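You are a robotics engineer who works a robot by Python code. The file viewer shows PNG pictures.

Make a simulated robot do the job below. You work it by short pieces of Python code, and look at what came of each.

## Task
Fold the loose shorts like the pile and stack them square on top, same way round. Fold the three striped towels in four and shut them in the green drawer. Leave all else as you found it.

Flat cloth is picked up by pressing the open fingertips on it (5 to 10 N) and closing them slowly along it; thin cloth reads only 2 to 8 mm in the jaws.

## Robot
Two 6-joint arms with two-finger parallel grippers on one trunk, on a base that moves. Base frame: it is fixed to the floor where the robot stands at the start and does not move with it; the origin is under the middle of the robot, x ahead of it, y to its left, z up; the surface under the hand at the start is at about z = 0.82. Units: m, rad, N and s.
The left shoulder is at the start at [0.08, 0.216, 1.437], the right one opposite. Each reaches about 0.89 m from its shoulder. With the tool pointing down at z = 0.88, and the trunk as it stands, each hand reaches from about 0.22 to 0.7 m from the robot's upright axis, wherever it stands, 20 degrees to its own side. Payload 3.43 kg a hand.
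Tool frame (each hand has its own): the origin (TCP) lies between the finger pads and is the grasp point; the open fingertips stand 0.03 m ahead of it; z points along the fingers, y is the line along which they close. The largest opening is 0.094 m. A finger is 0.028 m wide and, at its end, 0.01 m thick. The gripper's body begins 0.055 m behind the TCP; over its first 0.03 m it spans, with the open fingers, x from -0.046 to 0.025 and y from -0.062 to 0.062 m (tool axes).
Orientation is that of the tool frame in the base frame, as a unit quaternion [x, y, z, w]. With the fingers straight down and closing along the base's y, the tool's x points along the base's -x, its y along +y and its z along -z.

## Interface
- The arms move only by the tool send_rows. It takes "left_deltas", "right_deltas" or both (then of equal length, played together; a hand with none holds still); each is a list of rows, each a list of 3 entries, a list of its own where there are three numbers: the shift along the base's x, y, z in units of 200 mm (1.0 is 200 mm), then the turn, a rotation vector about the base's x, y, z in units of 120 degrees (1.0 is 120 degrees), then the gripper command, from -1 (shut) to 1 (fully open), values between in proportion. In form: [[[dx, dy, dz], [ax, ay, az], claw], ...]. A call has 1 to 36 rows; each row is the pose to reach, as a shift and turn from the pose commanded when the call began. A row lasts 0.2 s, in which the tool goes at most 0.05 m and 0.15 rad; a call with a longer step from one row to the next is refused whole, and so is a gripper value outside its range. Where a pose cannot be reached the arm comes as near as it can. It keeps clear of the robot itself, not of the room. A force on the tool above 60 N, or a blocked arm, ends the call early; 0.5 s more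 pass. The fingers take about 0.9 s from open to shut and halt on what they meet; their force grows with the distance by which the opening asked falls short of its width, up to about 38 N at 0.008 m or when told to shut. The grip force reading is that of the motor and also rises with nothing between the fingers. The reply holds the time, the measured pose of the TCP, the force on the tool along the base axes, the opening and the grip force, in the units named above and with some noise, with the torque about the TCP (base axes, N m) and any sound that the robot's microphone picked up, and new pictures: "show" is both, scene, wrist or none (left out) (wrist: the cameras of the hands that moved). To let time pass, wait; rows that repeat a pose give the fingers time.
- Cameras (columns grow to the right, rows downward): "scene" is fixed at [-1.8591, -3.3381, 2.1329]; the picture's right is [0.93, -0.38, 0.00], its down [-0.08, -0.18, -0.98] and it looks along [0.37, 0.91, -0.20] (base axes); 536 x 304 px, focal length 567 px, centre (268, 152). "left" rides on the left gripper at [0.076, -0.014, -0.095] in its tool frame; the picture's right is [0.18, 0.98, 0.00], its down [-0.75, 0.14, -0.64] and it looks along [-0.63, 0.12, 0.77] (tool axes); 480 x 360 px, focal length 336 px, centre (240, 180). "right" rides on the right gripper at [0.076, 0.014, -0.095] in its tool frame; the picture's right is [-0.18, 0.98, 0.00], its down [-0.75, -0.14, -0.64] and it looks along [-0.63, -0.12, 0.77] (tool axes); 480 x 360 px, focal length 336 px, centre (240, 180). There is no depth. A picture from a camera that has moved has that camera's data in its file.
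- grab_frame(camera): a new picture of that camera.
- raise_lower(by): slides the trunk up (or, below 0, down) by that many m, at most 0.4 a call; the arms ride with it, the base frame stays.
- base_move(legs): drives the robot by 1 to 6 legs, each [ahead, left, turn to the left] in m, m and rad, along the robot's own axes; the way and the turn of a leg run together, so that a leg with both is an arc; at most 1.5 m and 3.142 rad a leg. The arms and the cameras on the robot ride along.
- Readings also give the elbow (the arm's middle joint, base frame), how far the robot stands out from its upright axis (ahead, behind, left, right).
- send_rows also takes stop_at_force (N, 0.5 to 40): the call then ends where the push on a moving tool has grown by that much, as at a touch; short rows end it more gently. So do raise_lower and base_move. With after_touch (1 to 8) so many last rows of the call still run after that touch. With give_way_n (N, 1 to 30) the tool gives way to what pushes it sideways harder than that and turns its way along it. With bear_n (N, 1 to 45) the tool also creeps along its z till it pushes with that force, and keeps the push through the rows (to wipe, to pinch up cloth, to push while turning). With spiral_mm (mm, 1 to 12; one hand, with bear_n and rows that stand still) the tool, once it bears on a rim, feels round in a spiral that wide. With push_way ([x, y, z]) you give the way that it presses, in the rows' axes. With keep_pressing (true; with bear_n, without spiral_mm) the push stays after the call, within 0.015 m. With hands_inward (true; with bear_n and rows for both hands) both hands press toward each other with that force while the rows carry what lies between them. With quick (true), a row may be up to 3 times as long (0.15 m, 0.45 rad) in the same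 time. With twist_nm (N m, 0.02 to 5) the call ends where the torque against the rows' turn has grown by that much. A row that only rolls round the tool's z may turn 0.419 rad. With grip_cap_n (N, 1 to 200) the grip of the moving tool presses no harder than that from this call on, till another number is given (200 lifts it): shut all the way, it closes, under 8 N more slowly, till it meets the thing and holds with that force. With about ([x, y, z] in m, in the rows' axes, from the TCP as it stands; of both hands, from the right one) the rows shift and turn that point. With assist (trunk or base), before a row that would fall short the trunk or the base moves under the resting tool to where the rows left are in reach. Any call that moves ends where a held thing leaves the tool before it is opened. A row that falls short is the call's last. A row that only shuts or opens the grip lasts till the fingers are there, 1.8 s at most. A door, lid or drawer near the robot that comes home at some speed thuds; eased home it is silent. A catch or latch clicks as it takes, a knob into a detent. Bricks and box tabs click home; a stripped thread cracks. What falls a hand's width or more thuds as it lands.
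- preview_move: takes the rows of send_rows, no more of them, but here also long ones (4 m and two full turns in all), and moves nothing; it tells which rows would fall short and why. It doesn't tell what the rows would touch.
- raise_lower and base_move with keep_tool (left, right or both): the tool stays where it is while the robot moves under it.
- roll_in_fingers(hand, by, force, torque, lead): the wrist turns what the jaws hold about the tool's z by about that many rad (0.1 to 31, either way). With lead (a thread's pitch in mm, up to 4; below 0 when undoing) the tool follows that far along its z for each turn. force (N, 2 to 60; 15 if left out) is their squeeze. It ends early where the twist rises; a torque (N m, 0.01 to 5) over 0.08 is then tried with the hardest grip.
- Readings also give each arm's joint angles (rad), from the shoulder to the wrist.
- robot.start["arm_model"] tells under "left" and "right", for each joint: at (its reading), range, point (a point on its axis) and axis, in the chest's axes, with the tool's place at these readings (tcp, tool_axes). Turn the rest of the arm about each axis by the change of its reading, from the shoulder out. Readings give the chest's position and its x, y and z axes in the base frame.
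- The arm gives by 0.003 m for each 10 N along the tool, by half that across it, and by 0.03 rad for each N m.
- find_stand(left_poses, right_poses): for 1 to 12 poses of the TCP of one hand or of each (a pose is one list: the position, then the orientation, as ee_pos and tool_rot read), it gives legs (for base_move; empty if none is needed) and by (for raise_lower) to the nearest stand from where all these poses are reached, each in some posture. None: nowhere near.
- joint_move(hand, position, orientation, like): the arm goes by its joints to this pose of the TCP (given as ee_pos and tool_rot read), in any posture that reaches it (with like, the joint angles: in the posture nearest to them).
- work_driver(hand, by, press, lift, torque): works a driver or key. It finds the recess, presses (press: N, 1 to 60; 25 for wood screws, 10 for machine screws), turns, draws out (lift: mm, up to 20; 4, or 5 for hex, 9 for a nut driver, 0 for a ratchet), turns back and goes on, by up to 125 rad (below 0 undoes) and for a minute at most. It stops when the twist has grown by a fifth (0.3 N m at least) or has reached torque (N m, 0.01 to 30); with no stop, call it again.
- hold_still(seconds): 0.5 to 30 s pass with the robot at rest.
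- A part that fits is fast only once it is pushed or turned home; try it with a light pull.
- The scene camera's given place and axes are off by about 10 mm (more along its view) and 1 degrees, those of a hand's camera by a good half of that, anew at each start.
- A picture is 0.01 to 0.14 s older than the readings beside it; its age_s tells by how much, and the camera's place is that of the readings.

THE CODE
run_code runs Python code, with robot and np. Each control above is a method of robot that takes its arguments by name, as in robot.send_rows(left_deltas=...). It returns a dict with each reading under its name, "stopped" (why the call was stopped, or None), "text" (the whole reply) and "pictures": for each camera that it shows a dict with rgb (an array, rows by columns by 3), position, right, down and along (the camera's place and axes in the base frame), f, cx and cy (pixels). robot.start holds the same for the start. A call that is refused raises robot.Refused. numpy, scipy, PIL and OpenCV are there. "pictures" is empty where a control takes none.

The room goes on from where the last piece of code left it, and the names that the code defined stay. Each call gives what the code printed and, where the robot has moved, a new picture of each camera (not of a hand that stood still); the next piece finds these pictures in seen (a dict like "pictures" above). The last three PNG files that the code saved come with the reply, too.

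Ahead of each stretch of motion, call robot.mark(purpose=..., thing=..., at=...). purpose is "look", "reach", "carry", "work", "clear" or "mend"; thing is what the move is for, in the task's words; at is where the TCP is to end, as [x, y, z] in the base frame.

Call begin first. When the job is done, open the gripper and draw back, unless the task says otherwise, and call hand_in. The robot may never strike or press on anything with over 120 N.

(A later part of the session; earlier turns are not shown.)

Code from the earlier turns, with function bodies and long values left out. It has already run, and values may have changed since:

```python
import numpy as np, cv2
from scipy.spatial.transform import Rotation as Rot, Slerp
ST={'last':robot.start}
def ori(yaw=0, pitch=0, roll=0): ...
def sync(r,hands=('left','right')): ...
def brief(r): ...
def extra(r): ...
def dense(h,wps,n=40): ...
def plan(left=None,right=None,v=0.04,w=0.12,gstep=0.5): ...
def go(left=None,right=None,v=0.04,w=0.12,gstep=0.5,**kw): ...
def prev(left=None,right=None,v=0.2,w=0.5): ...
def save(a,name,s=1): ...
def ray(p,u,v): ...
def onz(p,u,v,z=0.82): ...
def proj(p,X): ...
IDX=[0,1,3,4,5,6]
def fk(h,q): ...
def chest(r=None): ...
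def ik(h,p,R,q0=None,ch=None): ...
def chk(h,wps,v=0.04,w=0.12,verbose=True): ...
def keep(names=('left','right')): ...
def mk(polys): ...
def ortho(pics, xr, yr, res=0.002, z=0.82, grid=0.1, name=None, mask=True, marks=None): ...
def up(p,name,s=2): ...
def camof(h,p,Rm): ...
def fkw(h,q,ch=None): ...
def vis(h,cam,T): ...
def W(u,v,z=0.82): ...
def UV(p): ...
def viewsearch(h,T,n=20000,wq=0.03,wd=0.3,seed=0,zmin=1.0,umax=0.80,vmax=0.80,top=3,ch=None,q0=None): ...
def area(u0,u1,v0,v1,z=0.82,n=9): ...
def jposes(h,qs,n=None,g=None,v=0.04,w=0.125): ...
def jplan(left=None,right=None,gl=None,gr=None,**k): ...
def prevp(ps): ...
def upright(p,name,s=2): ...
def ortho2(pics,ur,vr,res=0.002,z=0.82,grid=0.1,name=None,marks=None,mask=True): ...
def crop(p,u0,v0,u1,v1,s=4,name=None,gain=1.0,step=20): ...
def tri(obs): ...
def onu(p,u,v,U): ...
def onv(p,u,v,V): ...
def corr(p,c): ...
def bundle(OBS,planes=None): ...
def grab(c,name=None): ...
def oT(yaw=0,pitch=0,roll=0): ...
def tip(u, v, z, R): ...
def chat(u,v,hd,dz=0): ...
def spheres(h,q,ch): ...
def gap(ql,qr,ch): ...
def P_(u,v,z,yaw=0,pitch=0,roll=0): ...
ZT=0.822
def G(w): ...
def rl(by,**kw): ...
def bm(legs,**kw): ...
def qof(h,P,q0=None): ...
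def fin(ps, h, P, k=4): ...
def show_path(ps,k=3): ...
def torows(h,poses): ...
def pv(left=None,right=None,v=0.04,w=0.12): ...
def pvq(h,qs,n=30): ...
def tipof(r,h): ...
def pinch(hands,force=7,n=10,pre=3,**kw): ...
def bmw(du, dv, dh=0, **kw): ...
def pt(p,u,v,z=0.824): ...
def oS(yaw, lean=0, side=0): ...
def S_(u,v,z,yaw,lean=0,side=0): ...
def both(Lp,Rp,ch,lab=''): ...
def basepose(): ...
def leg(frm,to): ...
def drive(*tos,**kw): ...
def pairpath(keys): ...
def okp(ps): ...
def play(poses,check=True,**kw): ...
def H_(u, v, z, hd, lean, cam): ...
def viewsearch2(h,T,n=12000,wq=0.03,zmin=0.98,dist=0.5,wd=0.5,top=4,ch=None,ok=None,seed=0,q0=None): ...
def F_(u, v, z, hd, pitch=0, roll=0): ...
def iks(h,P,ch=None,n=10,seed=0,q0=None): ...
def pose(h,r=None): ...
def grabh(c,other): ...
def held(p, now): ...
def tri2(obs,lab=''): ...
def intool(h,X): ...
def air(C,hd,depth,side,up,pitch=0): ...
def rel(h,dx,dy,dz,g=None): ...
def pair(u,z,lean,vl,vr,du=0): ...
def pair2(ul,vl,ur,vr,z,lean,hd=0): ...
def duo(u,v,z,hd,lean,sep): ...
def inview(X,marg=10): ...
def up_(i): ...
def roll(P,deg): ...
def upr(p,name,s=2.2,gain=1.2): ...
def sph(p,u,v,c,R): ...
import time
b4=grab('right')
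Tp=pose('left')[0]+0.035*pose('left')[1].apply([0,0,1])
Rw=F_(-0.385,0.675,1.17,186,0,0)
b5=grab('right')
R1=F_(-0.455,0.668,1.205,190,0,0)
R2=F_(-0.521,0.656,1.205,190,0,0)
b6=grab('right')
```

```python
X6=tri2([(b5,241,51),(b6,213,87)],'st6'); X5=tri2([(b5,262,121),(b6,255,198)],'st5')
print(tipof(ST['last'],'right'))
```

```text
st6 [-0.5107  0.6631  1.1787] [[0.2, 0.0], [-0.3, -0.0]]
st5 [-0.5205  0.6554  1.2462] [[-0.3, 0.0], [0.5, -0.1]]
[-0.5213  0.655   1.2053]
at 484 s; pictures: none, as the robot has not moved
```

```python
R2=F_(-0.542,0.654,1.208,190,0,0)
r=go(right=[R2],v=0.012,quiet=True)
r=go(right=[(*R2,-1)],gstep=2.1)
b7=grab('right'); upr(b7,'c2.png')
```

```text
t 486.6 stopped None
  left [-0.6584, 0.5204, 1.5287] [-0.336, 0.726, 0.343, 0.493] F [1.0, -2.0, 1.8] w 0.0038 gf 37.7
  right [-0.6093, 0.5693, 1.2079] [-0.697, -0.116, 0.698, -0.118] F [-0.1, -2.1, 1.8] w 0.0071 gf 37.7
  > right joints allow a turn about the tool's z of: [4.363, -1.396]
at 488 s; pictures: scene, right, c2.png
```

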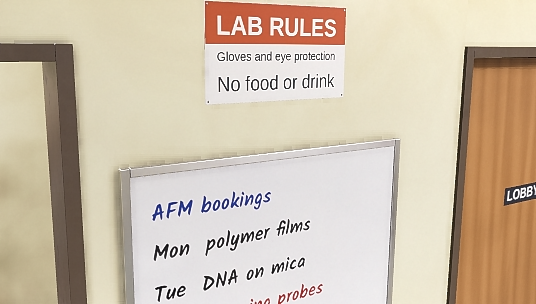

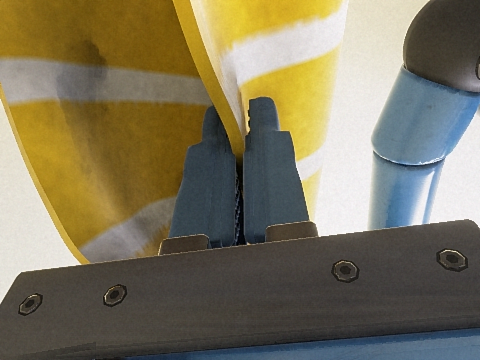

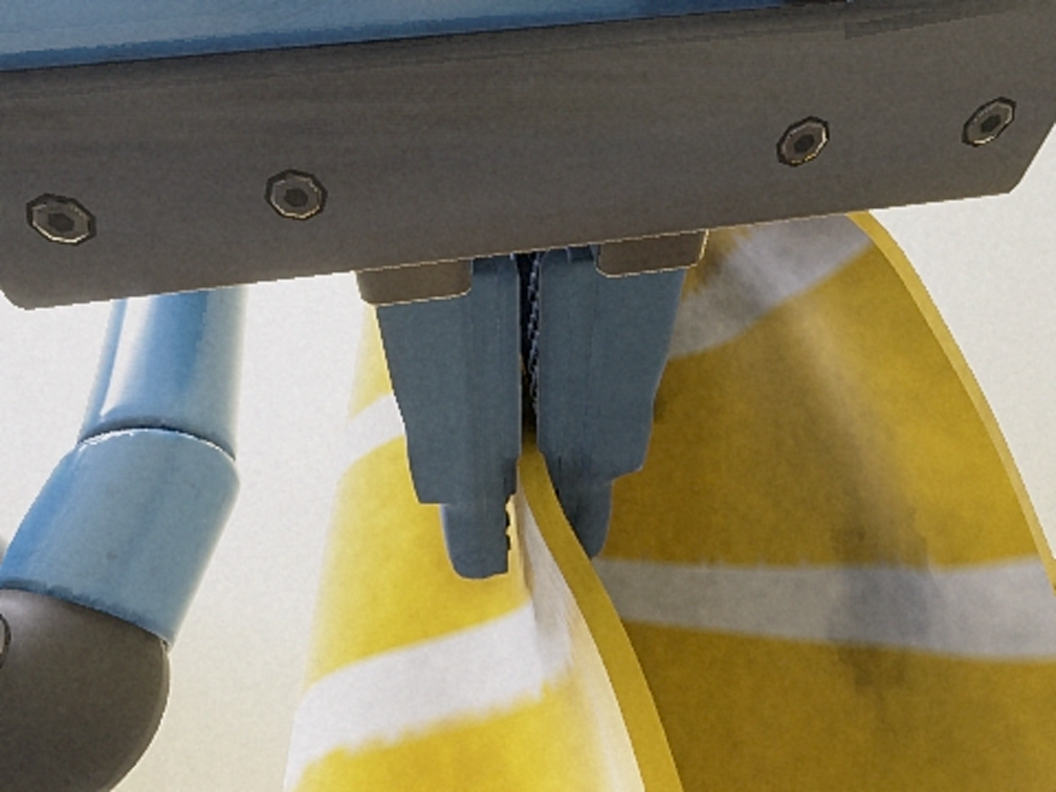

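```python
rr=robot.grab_frame(camera='right'); print(rr['text'][:900])
crop(b7,180,60,320,250,6,'c.png',gain=1.5)
```

```text
taken
at 488 s; pictures: c.png
```

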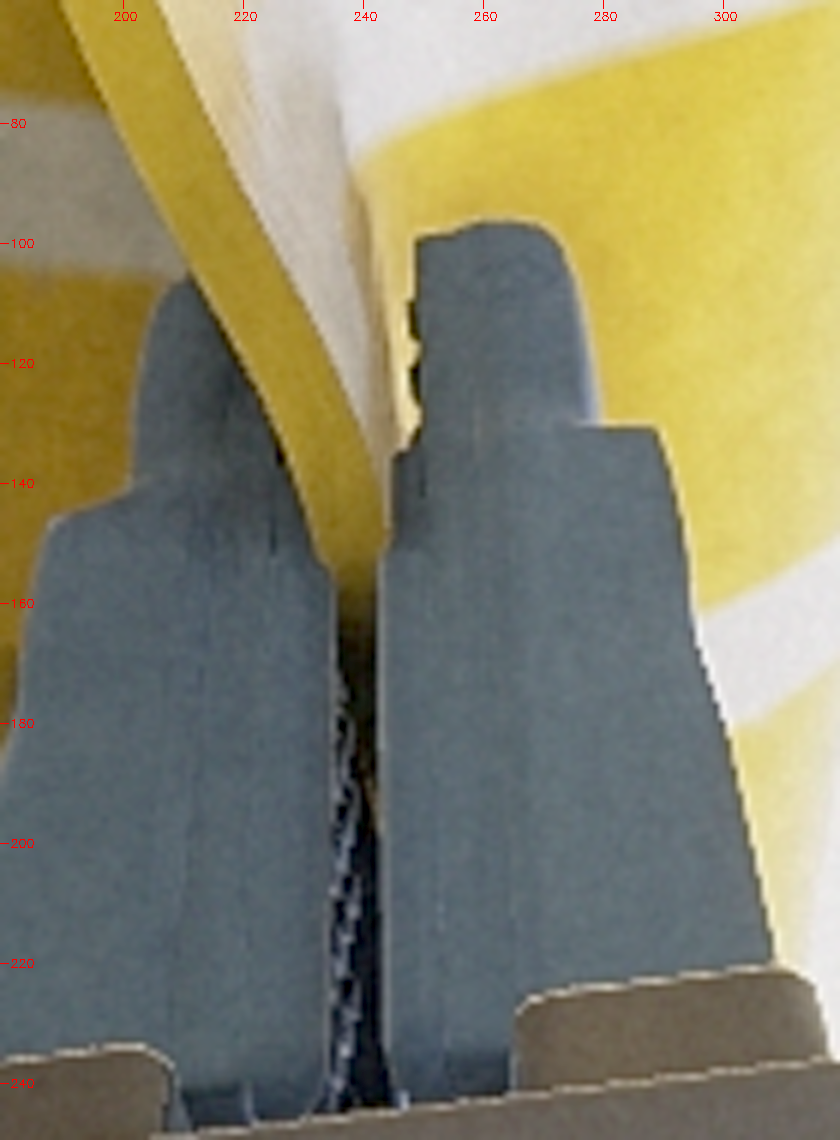

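```python
ch=chat(-0.09,-0.36,40,0.068)
SPN=0.305
def lay(v,z,ll,sl,lr,sr,ul=0.37,hd=-8):
    h=np.radians(hd)
    return S_(ul,v,z,90+hd,ll,sl),S_(ul+SPN*np.cos(h),v+SPN*np.sin(h),z,180+hd,lr,sr)
LK=[(0.04,1.20,35,10,40,35),(0.04,1.07,20,5,35,30),(-0.05,0.99,10,5,28,22),(-0.15,0.91,5,5,25,15),(-0.215,0.85,-5,5,25,10)]
for x in LK:
    k=lay(*x); both(k[0],k[1],ch)
print(np.round(np.array(ST['last']['left_joint angles'])[IDX],2),np.round(np.array(ST['last']['right_joint angles'])[IDX],2))
```

```text
| l e0.000 m0.27 [-0.36  0.42  1.95  0.02 -1.73  1.16] | r e0.000 m0.43 [ 0.04  0.66  1.37  0.15 -1.14 -2.57] gap 0.141
 | l e0.000 m0.36 [-0.36  0.42  1.59  0.03 -1.65  1.11] | r e0.000 m0.47 [ 0.03  0.65  1.03  0.11 -0.9  -2.53] gap 0.132
 | l e0.000 m0.41 [-0.55  0.43  1.35 -0.06 -1.6   1.29] | r e0.000 m0.44 [ 0.13  0.58  0.99  0.1  -0.96 -2.56] gap 0.100
 | l e0.000 m0.59 [-0.75  0.49  1.01 -0.09 -1.42  1.5 ] | r e0.000 m0.35 [ 0.26  0.51  0.89  0.08 -0.9  -2.65] gap 0.074
 | l e0.019 m0.18 [-0.86  0.82  0.22 -0.08 -1.11  1.63] | r e0.000 m0.31 [ 0.34  0.53  0.67  0.02 -0.73 -2.69] gap 0.039
[-0.02  0.76  2.38  0.67 -1.85 -0.18] [-0.07  0.55  1.1   1.58 -1.67 -1.48]
at 488 s; pictures: none, as the robot has not moved
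```

```python
robot.mark(purpose='carry',thing='yellow striped towel',at=[float(x) for x in lay(*LK[0])[0][0]])
r=drive((-0.36,-0.25,70),(-0.09,-0.36,40))
print(tipof(r,'left'),tipof(r,'right'))
k=lay(*LK[0]); o=both(k[0],k[1],chest())
ps=jplan(left=[o['left']],right=[o['right']],v=0.03,w=0.11); fin(ps,'left',k[0]); fin(ps,'right',k[1]); show_path(ps,2)
tp=lambda x:x[0]+0.03*x[1].apply([0,0,1])
print(np.round([np.linalg.norm(tp(a_)-tp(b_)) for a_,b_ in zip(ps['left'],ps['right'])],3))
```

```text
t 492.1 stopped None
  left [0.2553, 0.0988, 1.5284] [0.005, 0.798, 0.098, 0.594] F [-0.5, -2.0, 0.7] w 0.004 gf 37.8
  right [0.3255, 0.0918, 1.2086] [0.682, -0.19, -0.681, -0.188] F [-1.6, -1.6, 1.4] w 0.0071 gf 37.9
base [-0.0316, -0.3694, 0.861] chest [-0.0387, -0.3669, 1.5063]
base uvh [-0.096 -0.356 39.995]
[0.2965 0.0573 1.5202] [0.3129 0.0587 1.2085]
 | l e0.000 m0.28 [-0.37  0.42  1.93  0.01 -1.73  1.16] | r e0.000 m0.42 [ 0.05  0.66  1.35  0.16 -1.13 -2.58] gap 0.139
left 21 [[0.3, 0.06, 1.51], [0.32, 0.06, 1.49], [0.33, 0.07, 1.47], [0.34, 0.07, 1.44], [0.35, 0.07, 1.41], [0.36, 0.07, 1.38], [0.37, 0.06, 1.35], [0.37, 0.06, 1.31], [0.38, 0.05, 1.28], [0.37, 0.05, 1.24], [0.37, 0.04, 1.2]]
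right 21 [[0.32, 0.06, 1.2], [0.35, 0.07, 1.18], [0.38, 0.08, 1.17], [0.41, 0.08, 1.15], [0.45, 0.08, 1.15], [0.48, 0.07, 1.14], [0.52, 0.06, 1.14], [0.56, 0.05, 1.15], [0.6, 0.04, 1.16], [0.64, 0.02, 1.18], [0.67, -0.0, 1.2]]
[0.312 0.311 0.309 0.307 0.303 0.299 0.293 0.287 0.281 0.274 0.267 0.261
 0.256 0.252 0.25  0.25  0.254 0.261 0.272 0.287 0.305]
at 493 s; pictures: scene, right, left
```

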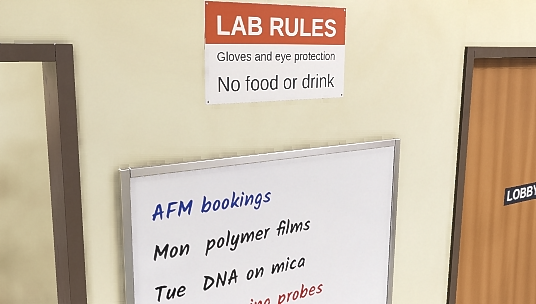

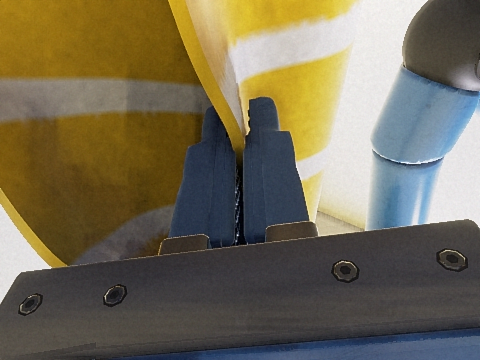

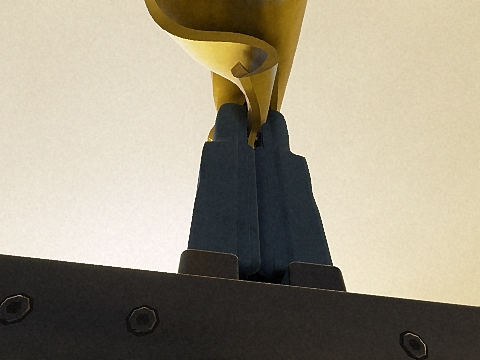

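```python
robot.mark(purpose='work',thing='yellow striped towel',at=[float(x) for x in k[0][0]])
r=play(ps)
time.sleep(1.0)
a=grab('left'); b=grab('right')
save(np.hstack([a['rgb'],b['rgb']]),'now.png')
```

```text
t 498.7 stopped None
  left [0.3487, 0.0863, 1.2242] [0.694, -0.651, 0.11, -0.289] F [-1.8, -1.5, 2.0] w 0.0038 gf 37.9
  right [0.6565, 0.0802, 1.2182] [0.896, 0.112, 0.277, -0.329] F [-0.5, -1.6, -1.2] w 0.0069 gf 37.9
  > left joints allow a turn about the tool's z of: [4.014, -1.745]
  > right joints allow a turn about the tool's z of: [5.585, -0.349]
at 501 s; pictures: scene, right, left, now.png
```

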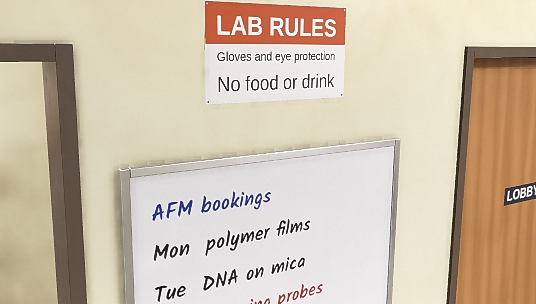

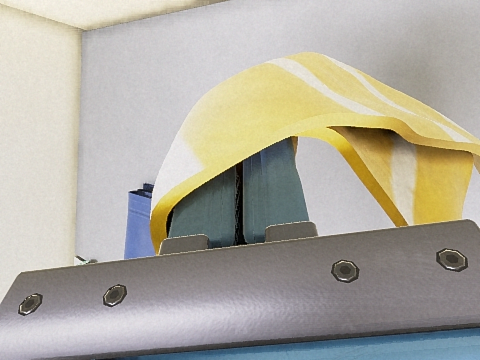

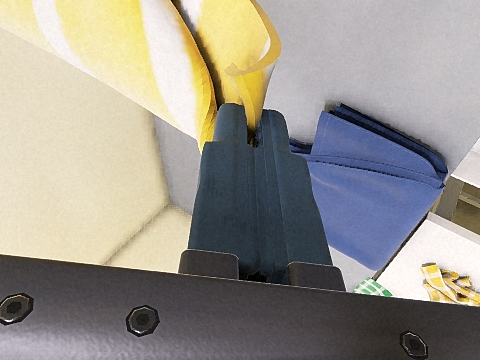

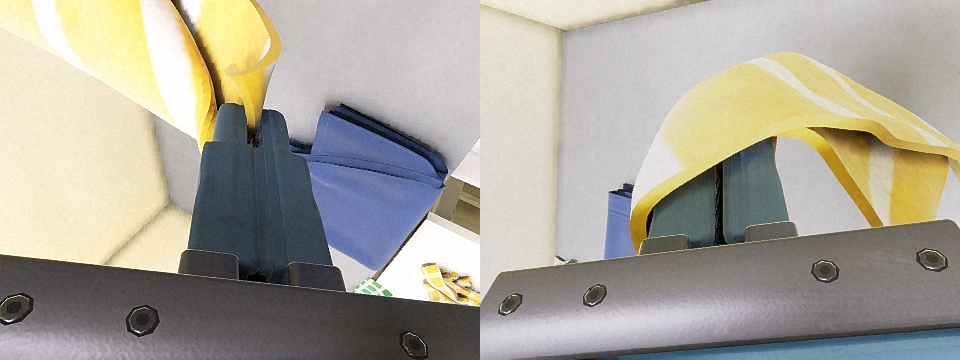

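```python
tl=pose('left')[0]+0.03*pose('left')[1].apply([0,0,1]); tr=pose('right')[0]+0.03*pose('right')[1].apply([0,0,1])
def overlay(p,lines,name,s=2,pad=120):
    im=np.full((360+2*pad,480+2*pad,3),128,np.uint8); im[pad:pad+360,pad:pad+480]=p['rgb']; im=cv2.resize(im,None,fx=s,fy=s,interpolation=cv2.INTER_CUBIC)
    for (A_,B_,col) in lines:
        pts=[proj(p,A_+(B_-A_)*t) for t in np.linspace(0,1,7)]
        for q,dz in pts:
            if dz>0.01 and abs(q[0])<2000 and abs(q[1])<2000: cv2.circle(im,(int((q[0]+pad)*s),int((q[1]+pad)*s)),5,col,-1)
    save(im,name)
dn=np.array([0,0,-0.3])
L=[(tl,tr,(255,0,0)),(tl,tl+dn,(0,160,0)),(tr,tr+dn,(0,0,255)),(tl+dn,tr+dn,(255,0,255))]
overlay(a,L,'c.png',1.5); overlay(b,L,'c2.png',1.5)
```

```text
at 501 s; pictures: c.png, c2.png
```

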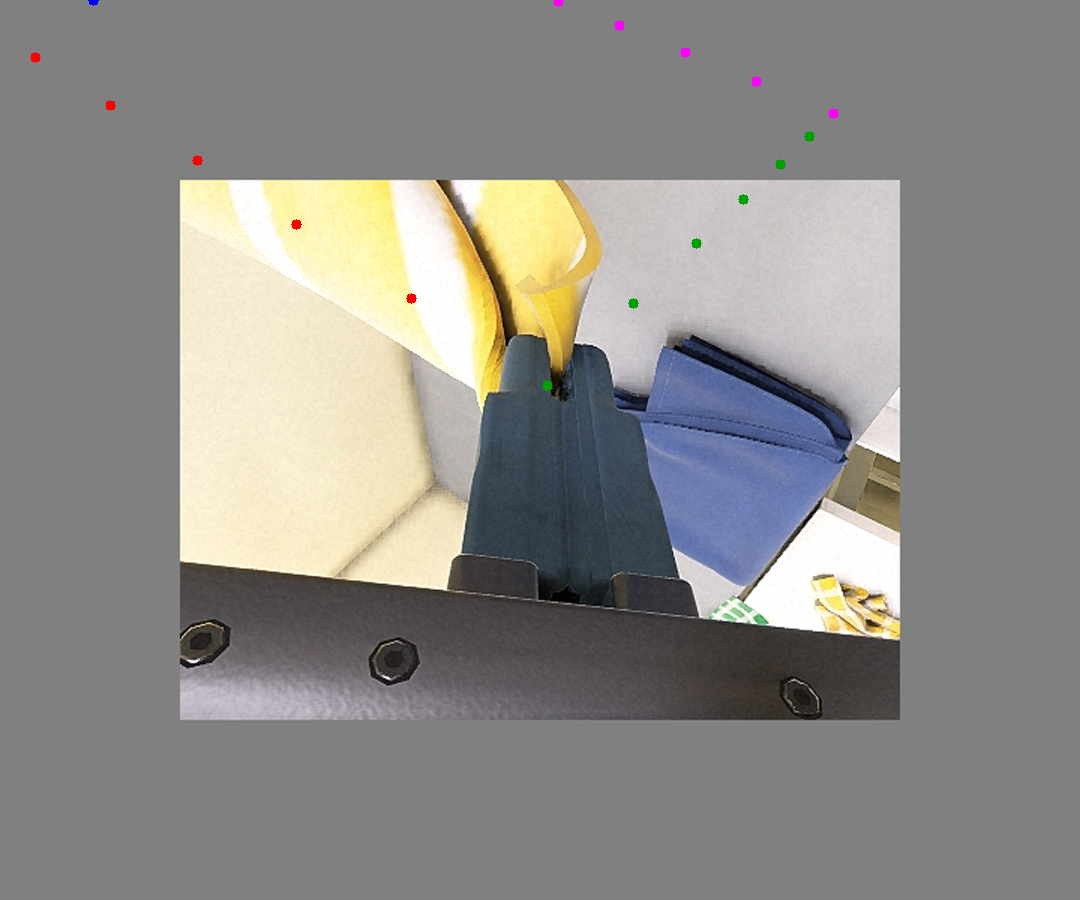

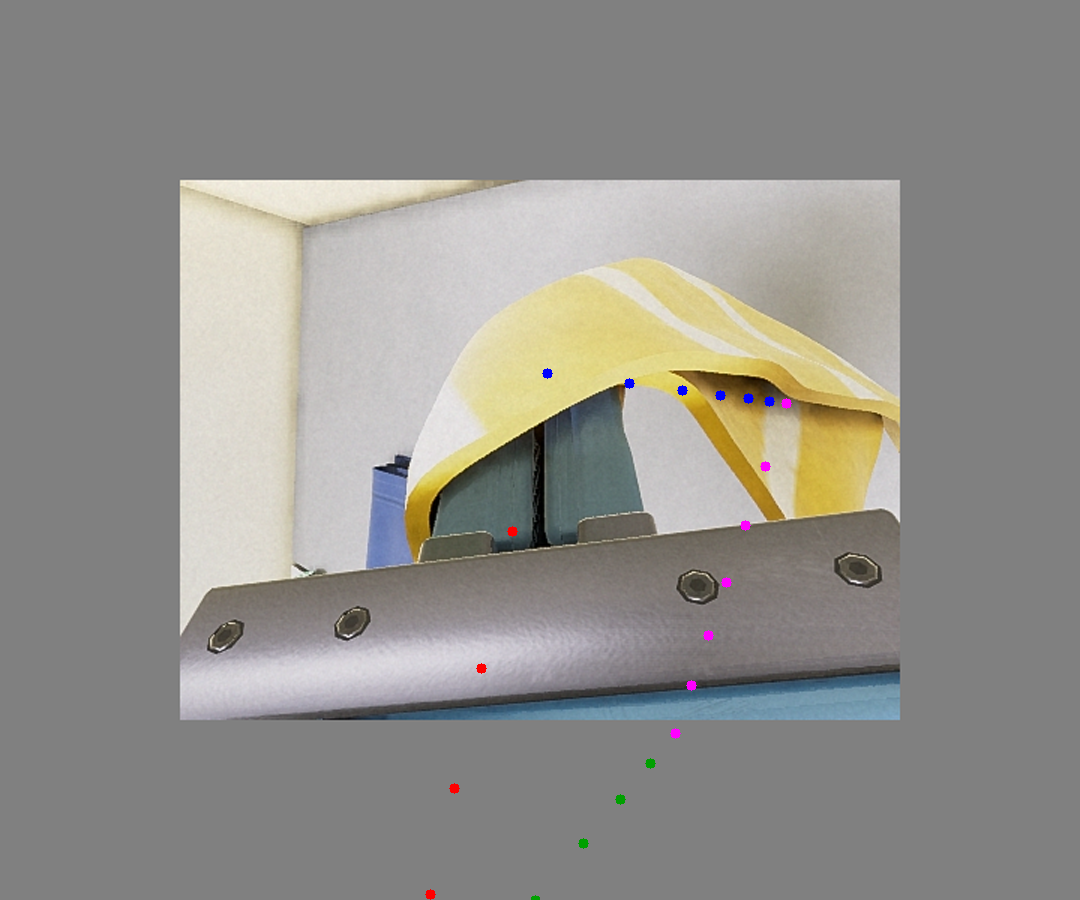

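```python
for x in [(-0.06,1.20,35,0,35,-10,0.35),(-0.08,1.20,35,-5,35,-35,0.35),(-0.10,1.20,38,-10,30,-45,0.33),(-0.10,1.18,38,-10,15,-45,0.31)]:
    k=lay(*x); both(k[0],k[1],chest())
```

```text
| l e0.000 m0.18 [-0.48  0.34  2.08  0.13 -1.82  1.29] | r e0.000 m0.31 [-0.09  0.79  1.26 -0.56 -1.7  -2.33] gap 0.049
 | l e0.000 m0.17 [-0.48  0.34  2.08  0.22 -1.83  1.31] | r e0.000 m0.24 [-0.15  1.04  0.65 -0.84 -1.77 -2.1 ] gap 0.031
 | l e0.000 m0.21 [-0.46  0.26  2.17  0.32 -1.8   1.31] | r e0.000 m0.18 [-0.15  1.23  0.22 -0.85 -1.79 -1.98] gap 0.058
 | l e0.000 m0.24 [-0.45  0.18  2.21  0.33 -1.76  1.29] | r e0.012 m0.14 [-0.13  1.23  0.22 -0.7  -1.86 -2.14] gap 0.092
at 501 s; pictures: none, as the robot has not moved
```

```python
k=lay(-0.08,1.20,36,-5,35,-38,0.34); both(k[0],k[1],chest())
robot.mark(purpose='mend',thing='yellow striped towel',at=[float(x) for x in k[1][0]])
r=go(left=[k[0]],right=[k[1]],v=0.03,w=0.14)
time.sleep(1.0)
a=grab('left'); b=grab('right')
def refl():
    tl=pose('left')[0]+0.03*pose('left')[1].apply([0,0,1]); tr=pose('right')[0]+0.03*pose('right')[1].apply([0,0,1])
    return [(tl,tr,(255,0,0)),(tl,tl+dn,(0,160,0)),(tr,tr+dn,(0,0,255)),(tl+dn,tr+dn,(255,0,255))]
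overlay(a,refl(),'c.png',1.3,60); overlay(b,refl(),'c2.png',1.3,60)
```

```text
| l e0.000 m0.18 [-0.47  0.31  2.12  0.23 -1.83  1.3 ] | r e0.000 m0.21 [-0.16  1.07  0.58 -0.87 -1.79 -2.06] gap 0.033
t 505.4 stopped None
  left [0.3361, -0.0289, 1.2241] [-0.666, 0.678, -0.217, 0.222] F [-0.7, 0.2, 0.9] w 0.0038 gf 38.2
  right [0.6417, -0.0065, 1.2194] [0.903, -0.089, 0.327, 0.265] F [0.6, -3.1, 0.0] w 0.0069 gf 37.4
  > left joints allow a turn about the tool's z of: [4.189, -1.571]
  > right joints allow a turn about the tool's z of: [5.061, -0.873]
at 506 s; pictures: scene, right, left, c.png, c2.png
```

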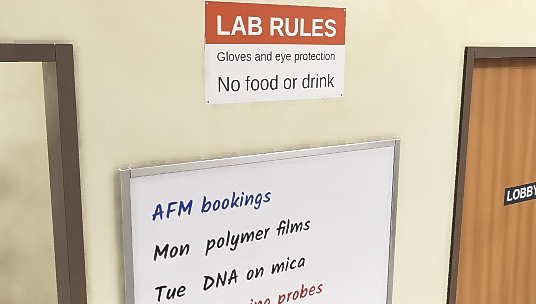

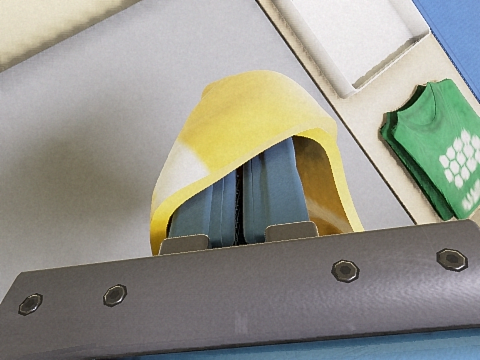

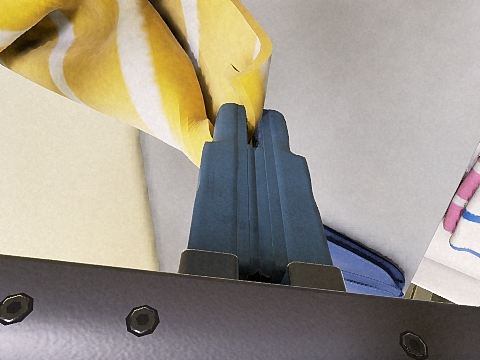

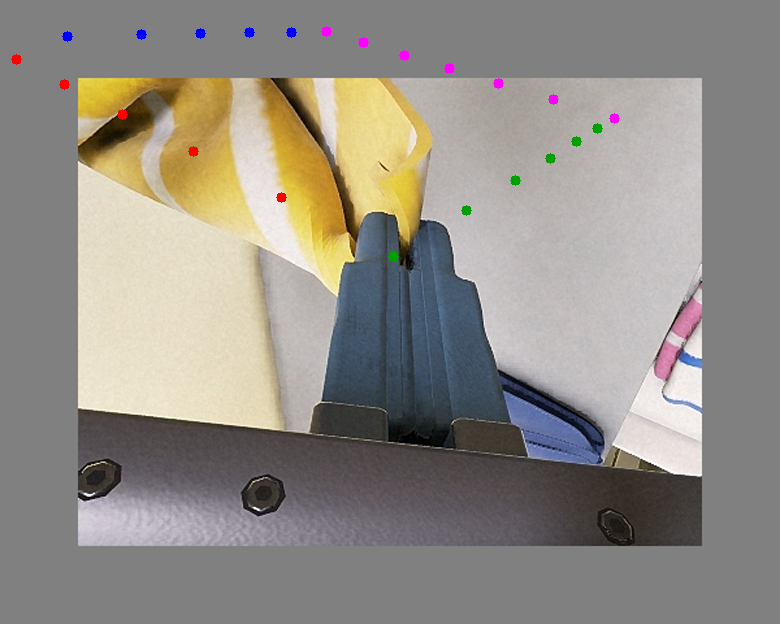

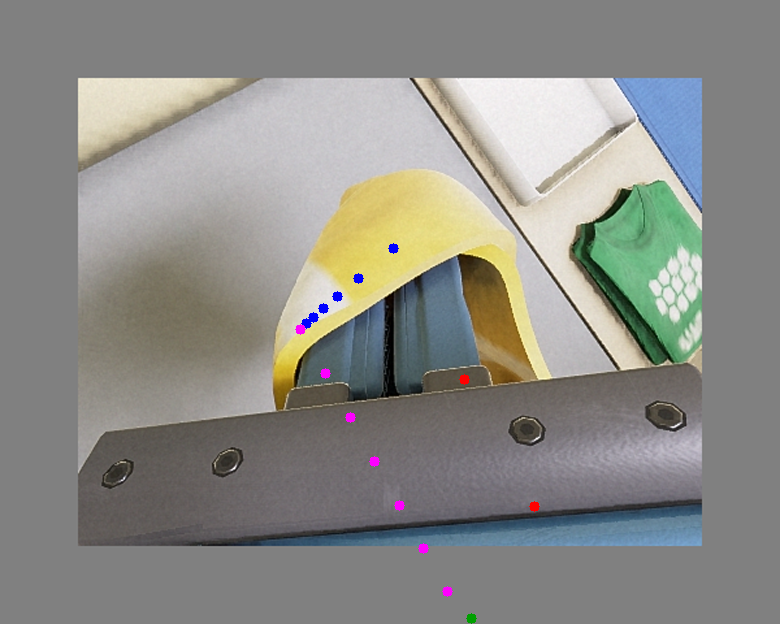

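```python
def HS(u,v,z,hd,yaw,lean,side):
    R=Rot.from_euler('z',hd,degrees=True)*oS(yaw,lean,side); return (tip(u,v,z,R),R)
def lay2(ul,vl,z,hd,ll,sl,lr,sr,spn=0.29,dz=0,yl=0):
    h=np.radians(hd-90)
    return HS(ul,vl,z,hd,yl,ll,sl),HS(ul+spn*np.cos(h),vl+spn*np.sin(h),z+dz,hd,90,lr,sr)
for x in [(0.40,0.0,1.22,45,35,-20,30,45),(0.40,0.0,1.22,45,35,-20,30,60),(0.38,-0.02,1.22,50,38,-20,25,60)]:
    k=lay2(*x); both(k[0],k[1],chest())
```

```text
| l e0.000 m0.32 [-0.44  0.45  1.93  0.02 -1.69  0.43] | r e0.000 m0.04 [ 0.53  0.7   1.34  1.01 -1.97 -1.96] gap 0.264
 | l e0.000 m0.32 [-0.44  0.45  1.93  0.02 -1.69  0.43] | r e0.000 m0.01 [ 0.56  0.81  1.01  1.18 -2.   -2.09] gap 0.267
 | l e0.000 m0.33 [-0.52  0.37  2.04 -0.11 -1.68  0.52] | r e0.019 m0.00 [ 0.53  0.94  0.73  1.11 -2.01 -2.19] gap 0.272
at 506 s; pictures: none, as the robot has not moved
```

```python
k=lay2(0.42,0.02,1.24,40,38,-20,40,58,spn=0.285,dz=-0.05); o=both(k[0],k[1],chest())
ps=jplan(left=[o['left']],right=[o['right']],v=0.035,w=0.13); fin(ps,'left',k[0]); fin(ps,'right',k[1]); show_path(ps,2)
def cap(ps,mx=0.303):
    for i,(a_,b_) in enumerate(zip(ps['left'],ps['right'])):
        d=tp(b_)-tp(a_); n=np.linalg.norm(d)
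        if n>mx: ps['left'][i]=(a_[0]+d*(1-mx/n),a_[1],a_[2])
print(np.round([np.linalg.norm(tp(a_)-tp(b_)) for a_,b_ in zip(ps['left'],ps['right'])],3))
cap(ps); prevp(ps)
```

```text
| l e0.000 m0.35 [-0.39  0.51  1.88  0.1  -1.65  0.31] | r e0.000 m0.16 [ 0.57  0.65  1.18  1.2  -1.84 -2.19] gap 0.272
left 16 [[0.35, -0.07, 1.2], [0.36, -0.06, 1.21], [0.37, -0.05, 1.21], [0.38, -0.04, 1.22], [0.39, -0.03, 1.22], [0.4, -0.01, 1.23], [0.41, 0.0, 1.23], [0.42, 0.01, 1.24]]
right 16 [[0.64, -0.13, 1.17], [0.64, -0.15, 1.13], [0.63, -0.16, 1.1], [0.62, -0.16, 1.08], [0.62, -0.16, 1.08], [0.61, -0.16, 1.1], [0.61, -0.17, 1.13], [0.61, -0.19, 1.17]]
[0.303 0.303 0.303 0.303 0.303 0.302 0.301 0.299 0.295 0.292 0.288 0.284
 0.282 0.281 0.283 0.289]
every row is in reach
at 506 s; pictures: scene
```

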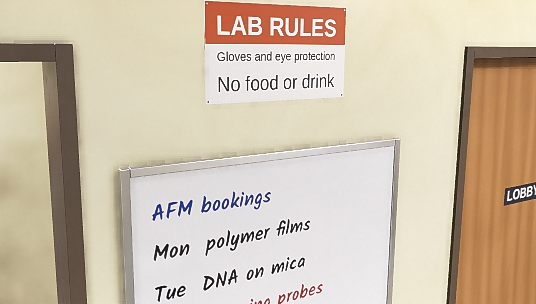

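```python
robot.mark(purpose='mend',thing='yellow striped towel',at=[float(x) for x in k[1][0]])
r=play(ps)
time.sleep(1.0)
a=grab('left'); b=grab('right')
overlay(a,refl(),'c.png',1.5,60); overlay(b,refl(),'c2.png',1.5,60)
```

```text
t 510.2 stopped None
  left [0.3983, 0.0756, 1.2624] [-0.334, 0.872, -0.015, 0.356] F [0.3, -1.5, 2.6] w 0.0038 gf 37.6
  right [0.6443, -0.129, 1.2026] [0.828, -0.132, -0.326, -0.437] F [-0.7, -0.4, -1.4] w 0.0069 gf 38.5
  > left joints allow a turn about the tool's z of: [3.316, -2.618]
  > right joints allow a turn about the tool's z of: [5.061, -0.698]
at 513 s; pictures: scene, right, left, c.png, c2.png
```

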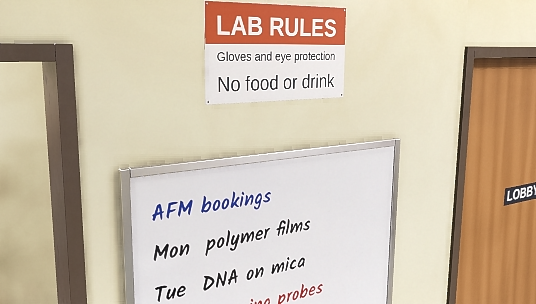

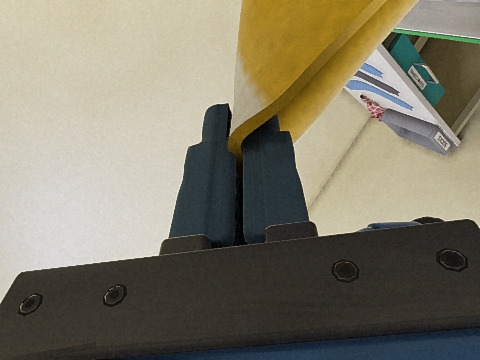

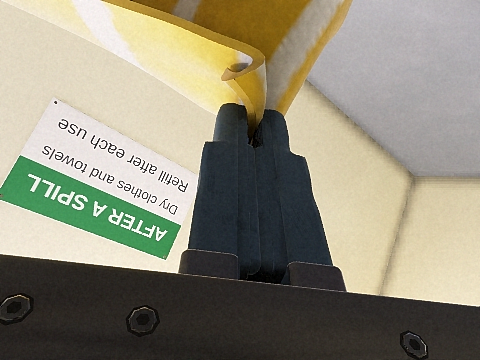

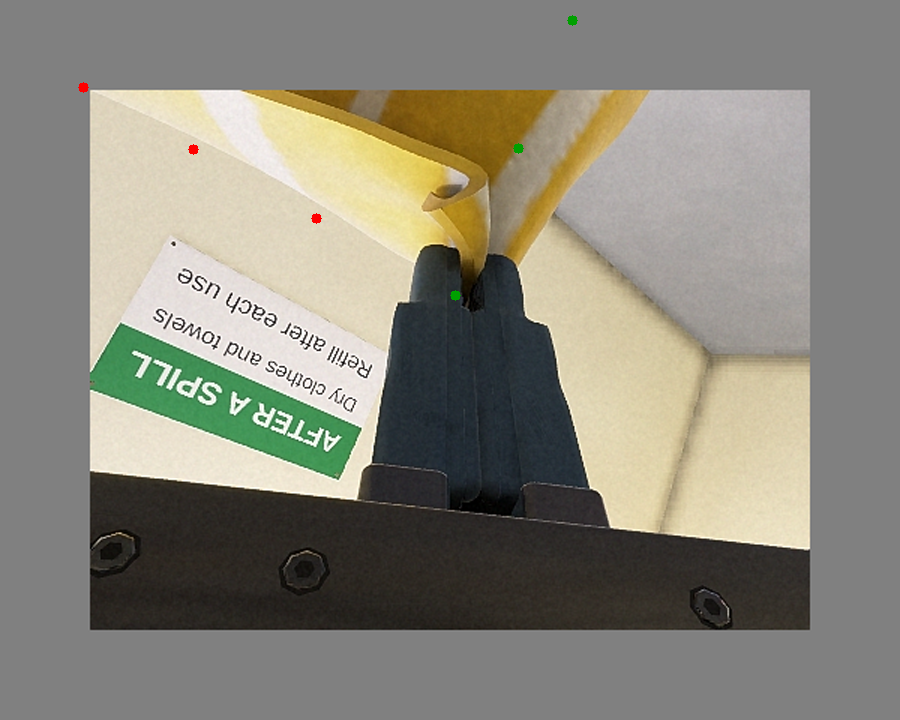

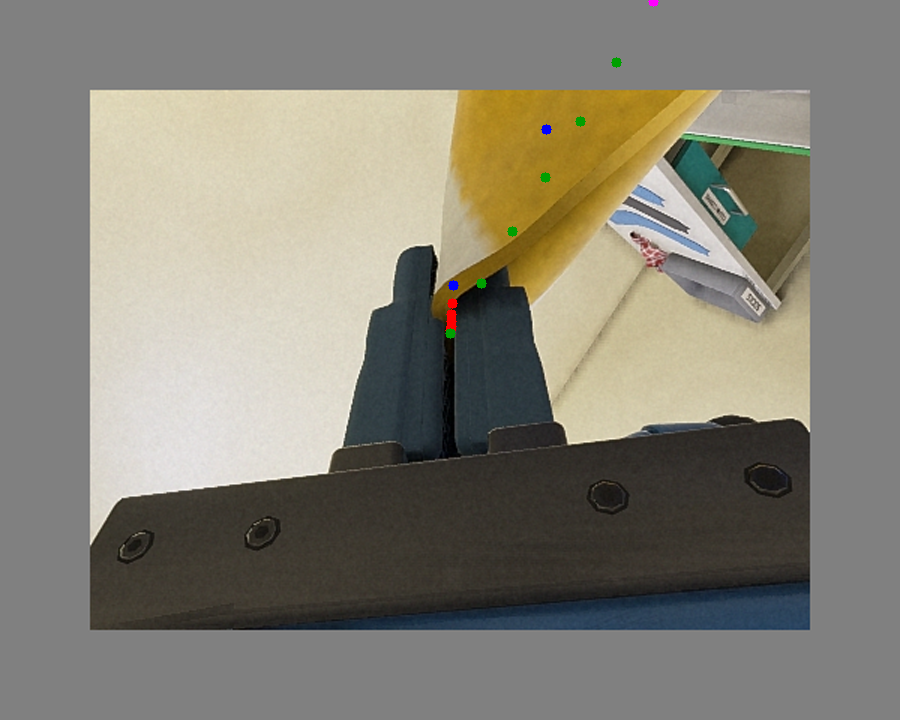

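```python
LK=[(0.455,0.04,1.16,55,30,-18,35,20),(0.455,0.04,1.06,65,20,-15,32,-8),(0.425,-0.03,0.995,65,12,-15,25,-8),(0.385,-0.12,0.92,65,4,-14,15,-8),(0.35,-0.195,0.843,65,0,-14,8,-8)]
ks=[lay2(*x,spn=0.292,dz=0.015) for x in LK]
for k in ks: both(k[0],k[1],chest())
ps=plan(left=[k[0] for k in ks],right=[k[1] for k in ks],v=0.025,w=0.11); prevp(ps)
```

```text
| l e0.000 m0.49 [-0.44  0.57  1.55 -0.07 -1.52  0.6 ] | r e0.000 m0.43 [ 0.37  0.85  1.03  0.64 -1.58 -2.21] gap 0.245
 | l e0.000 m0.61 [-0.44  0.6   1.22 -0.09 -1.4   0.83] | r e0.000 m0.80 [ 0.19  0.8   0.87  0.22 -1.13 -2.2 ] gap 0.185
 | l e0.000 m0.62 [-0.51  0.5   1.21 -0.01 -1.38  0.92] | r e0.000 m0.75 [ 0.25  0.64  0.99  0.17 -1.21 -2.25] gap 0.171
 | l e0.000 m0.70 [-0.63  0.41  1.14  0.06 -1.31  1.05] | r e0.000 m0.67 [ 0.32  0.5   1.05  0.08 -1.26 -2.33] gap 0.151
 | l e0.000 m0.90 [-0.76  0.38  0.95  0.1  -1.1   1.16] | r e0.000 m0.60 [ 0.4   0.41  0.95  0.01 -1.17 -2.4 ] gap 0.143
every row is in reach
at 516 s; pictures: scene
```

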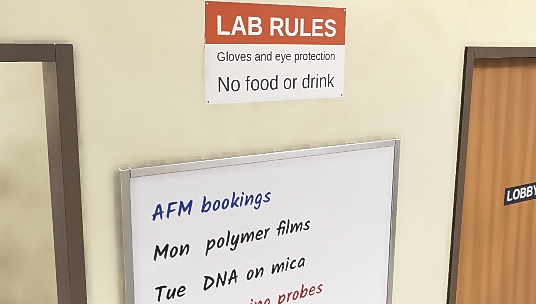

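```python
robot.mark(purpose='carry',thing='yellow striped towel',at=[float(x) for x in ks[-1][0][0]])
r=go(left=[k[0] for k in ks[:4]],right=[k[1] for k in ks[:4]],v=0.025,w=0.11)
a=grab('left'); b=grab('right')
ortho2([a,b],(0.25,0.9),(-0.45,0.25),0.001,0.825,0.05,'o.png')
```

```text
t 520.7 stopped None
  left [0.3972, -0.0617, 0.9493] [-0.592, 0.796, -0.077, 0.1] F [0.1, 0.1, -1.7] w 0.0038 gf 37.8
  right [0.6781, -0.148, 0.9635] [0.979, -0.146, 0.083, -0.118] F [0.4, -1.4, -0.1] w 0.0069 gf 38.2
  > left joints allow a turn about the tool's z of: [4.014, -1.92]
  > right joints allow a turn about the tool's z of: [5.236, -0.524]
at 522 s; pictures: scene, right, left, o.png
```

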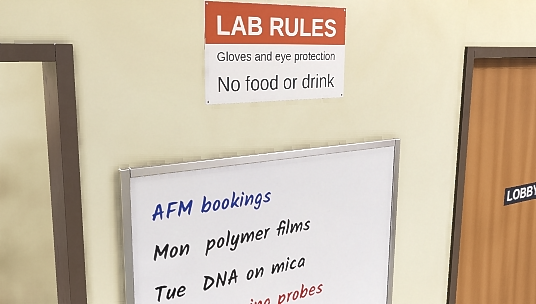

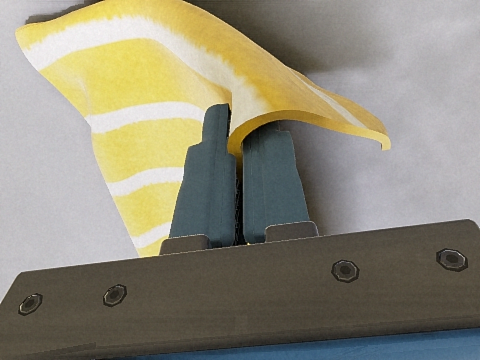

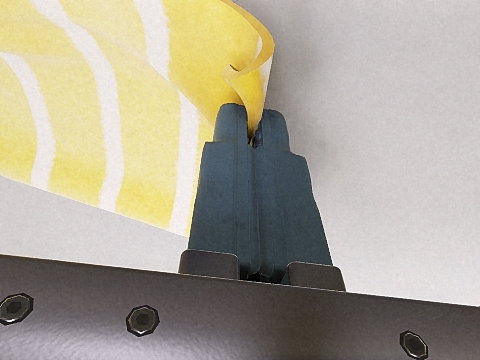

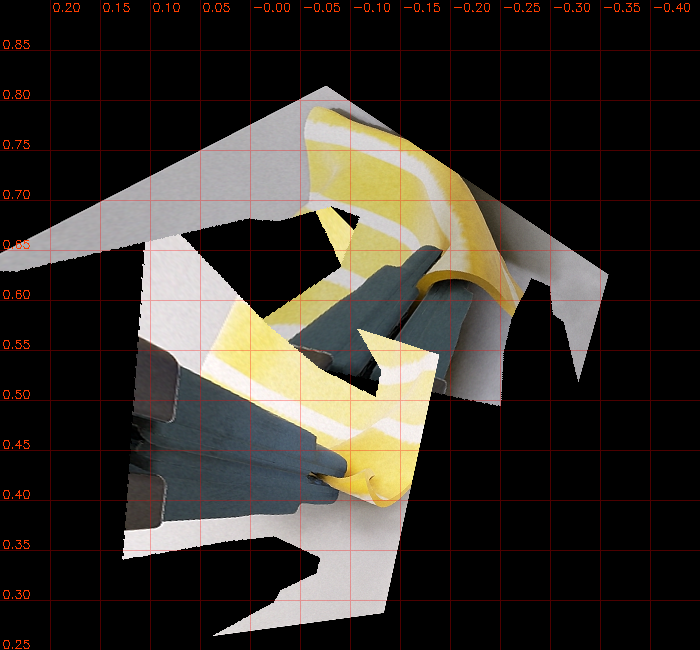

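```python
k=lay2(0.352,-0.178,0.843,65,0,-14,8,-8,spn=0.292,dz=0.012)
r=go(left=[k[0]],right=[k[1]],v=0.022,quiet=True)
k1=lay2(0.347,-0.176,0.854,65,0,-10,8,-8,spn=0.297,dz=0.012); k2=lay2(0.344,-0.175,0.88,65,2,-5,10,-5,spn=0.30,dz=0.012); k3=lay2(0.36,-0.13,0.95,65,8,0,15,0,spn=0.28,dz=0.0)
for x in(k1,k2,k3): both(x[0],x[1],chest())
robot.mark(purpose='clear',thing='yellow striped towel',at=[float(x) for x in k3[0][0]])
g1=G(0.06); g2=G(0.042)
r=go(left=[(*k1[0],g1),(*k2[0],g1),(*k3[0],g2)],right=[(*k1[1],g2),(*k2[1],g2),(*k3[1],g2)],v=[0.02,0.012,0.03],gstep=0.3)
a=grab('left'); b=grab('right')
ortho2([a,b],(0.25,0.9),(-0.45,0.25),0.001,0.825,0.05,'o.png')
```

```text
| l e0.000 m0.80 [-0.73  0.4   0.96  0.07 -1.2   1.14] | r e0.000 m0.63 [ 0.37  0.43  0.95  0.   -1.18 -2.37] gap 0.140
 | l e0.000 m0.66 [-0.76  0.42  1.03 -0.   -1.35  1.19] | r e0.000 m0.59 [ 0.4   0.42  1.06  0.07 -1.29 -2.41] gap 0.127
 | l e0.000 m0.43 [-0.73  0.47  1.17 -0.13 -1.58  1.16] | r e0.000 m0.56 [ 0.36  0.45  1.18  0.19 -1.45 -2.37] gap 0.119
t 525.9 stopped None
  left [0.3802, -0.0789, 0.9793] [-0.598, 0.799, 0.039, 0.054] F [-0.2, 1.9, -0.5] w 0.0422 gf 0.0
  right [0.6476, -0.1599, 0.9788] [0.982, -0.138, 0.015, -0.127] F [0.2, -1.9, -0.8] w 0.0418 gf 0.1
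  > left joints allow a turn about the tool's z of: [4.014, -1.745]
  > right joints allow a turn about the tool's z of: [5.236, -0.524]
at 526 s; pictures: scene, right, left, o.png
```

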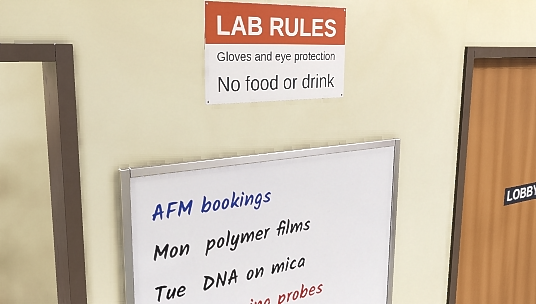

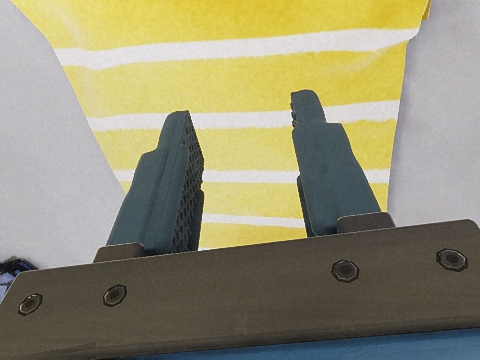

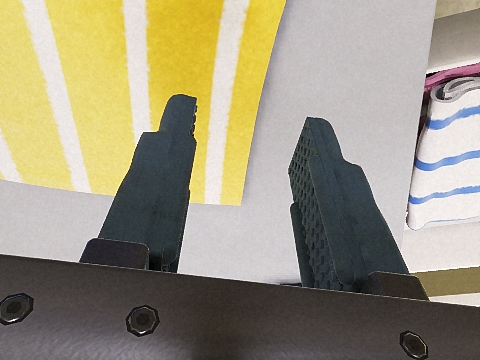

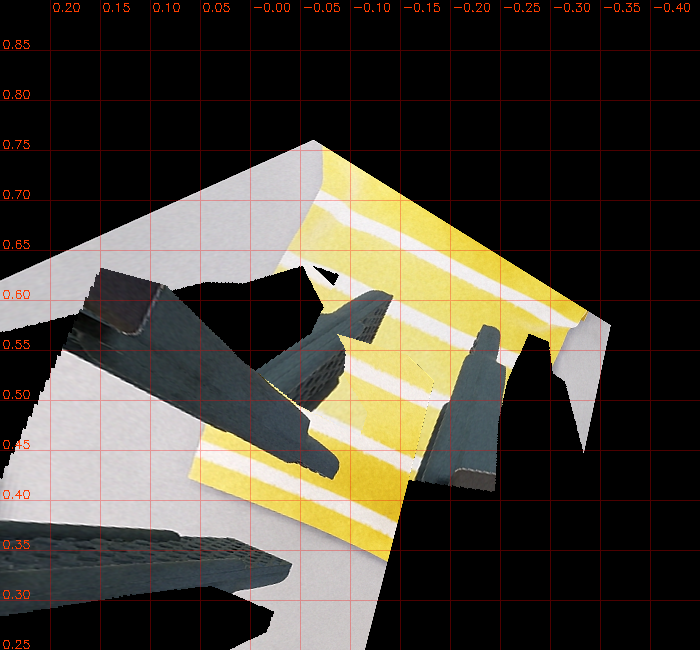

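```python
Ltg=H_(0.43,0.035,0.895,-23,4,1); Rtg=H_(0.327,-0.19,0.895,-23,4,-1)
chT=chat(-0.03,-0.29,0,0.068)
o=both(Ltg,Rtg,chT); both(H_(0.426,0.028,ZT,-23,0,1),H_(0.327,-0.187,ZT,-23,0,-1),chT)
ps=jplan(left=[o['left']],right=[o['right']],v=0.045,w=0.14); show_path(ps,3); prevp(ps)
q0l=np.array(ST['last']['left_joint angles']);q0r=np.array(ST['last']['right_joint angles'])
print([round(gap(q0l+(o['left']-q0l)*t,q0r+(o['right']-q0r)*t,chest()),3) for t in np.linspace(0,1,8)])
```

```text
| l e0.000 m0.43 [ 0.31  0.07  1.56  0.05 -1.58 -2.28] | r e0.000 m0.42 [-0.89  0.17  1.44 -0.07 -1.59 -0.28] gap 0.086
 | l e0.000 m0.62 [ 0.27  0.13  1.26  0.   -1.39 -2.24] | r e0.000 m0.65 [-0.86  0.23  1.12  0.   -1.36 -0.31] gap 0.087
left 18 [[0.35, -0.1, 0.95], [0.32, -0.02, 0.93], [0.27, 0.04, 0.92], [0.22, 0.1, 0.91], [0.16, 0.14, 0.9], [0.1, 0.17, 0.9]]
right 18 [[0.59, -0.22, 0.95], [0.53, -0.15, 0.94], [0.45, -0.1, 0.93], [0.37, -0.06, 0.92], [0.27, -0.04, 0.91], [0.18, -0.04, 0.9]]
every row is in reach
[np.float64(0.119), np.float64(0.132), np.float64(0.111), np.float64(0.098), np.float64(0.096), np.float64(0.105), np.float64(0.104), np.float64(0.086)]
at 526 s; pictures: scene
```

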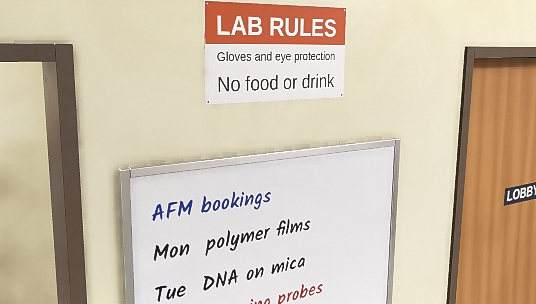

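```python
robot.mark(purpose='reach',thing='yellow striped towel',at=[float(x) for x in Ltg[0]])
r=drive((-0.03,-0.285,2),keep_tool='both')
print(tipof(r,'left'),tipof(r,'right'))
o=both(Ltg,Rtg,chest())
ps=jplan(left=[o['left']],right=[o['right']],v=0.045,w=0.14); fin(ps,'left',Ltg); fin(ps,'right',Rtg); show_path(ps,3); prevp(ps)
q0l=np.array(ST['last']['left_joint angles']);q0r=np.array(ST['last']['right_joint angles'])
print([round(gap(q0l+(o['left']-q0l)*t,q0r+(o['right']-q0r)*t,chest()),3) for t in np.linspace(0,1,8)])
```

```text
t 532.4 stopped None
  left [0.3791, -0.0808, 0.9797] [-0.601, 0.797, 0.041, 0.053] F [-0.4, 1.6, 0.2] w 0.0422 gf 0.0
  right [0.6467, -0.1614, 0.9788] [0.982, -0.136, 0.017, -0.128] F [-0.9, -1.3, 0.2] w 0.0418 gf 0.0
base [0.0149, -0.29, 0.192] chest [0.0138, -0.2874, 1.5063]
base uvh [-0.032 -0.286  1.94 ]
[ 0.3633 -0.1358  0.95  ] [ 0.6164 -0.2542  0.9498]
 | l e0.000 m0.44 [ 0.25  0.09  1.53  0.04 -1.57 -2.26] | r e0.000 m0.41 [-0.85  0.14  1.47 -0.07 -1.59 -0.28] gap 0.090
left 23 [[0.37, -0.13, 0.95], [0.38, -0.11, 0.94], [0.39, -0.09, 0.93], [0.4, -0.07, 0.92], [0.41, -0.05, 0.92], [0.42, -0.03, 0.91], [0.43, -0.0, 0.9], [0.43, 0.03, 0.9]]
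right 23 [[0.6, -0.25, 0.95], [0.57, -0.22, 0.93], [0.53, -0.21, 0.92], [0.49, -0.19, 0.91], [0.45, -0.18, 0.9], [0.41, -0.18, 0.9], [0.37, -0.18, 0.9], [0.34, -0.19, 0.89]]
every row is in reach
[np.float64(0.118), np.float64(0.102), np.float64(0.068), np.float64(0.041), np.float64(0.035), np.float64(0.055), np.float64(0.08), np.float64(0.09)]
at 532 s; pictures: scene
```

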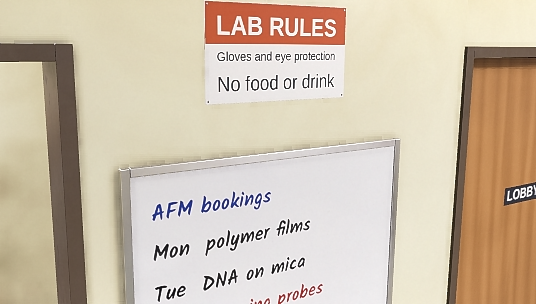

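```python
r=play(ps)
a=grab('left'); b=grab('right')
ortho2([a,b],(0.25,0.6),(-0.3,0.15),0.0005,0.825,0.05,'o.png')
```

```text
t 537.6 stopped None
  left [0.4173, 0.103, 0.9246] [0.787, 0.616, 0.022, 0.029] F [-0.5, 1.1, 2.0] w 0.0422 gf 0.0
  right [0.3515, -0.1357, 0.9247] [-0.617, 0.787, -0.026, 0.021] F [0.6, -1.9, -0.1] w 0.0418 gf 0.1
  > left joints allow a turn about the tool's z of: [0.698, -5.236]
  > right joints allow a turn about the tool's z of: [3.142, -2.618]
at 538 s; pictures: scene, right, left, o.png
```

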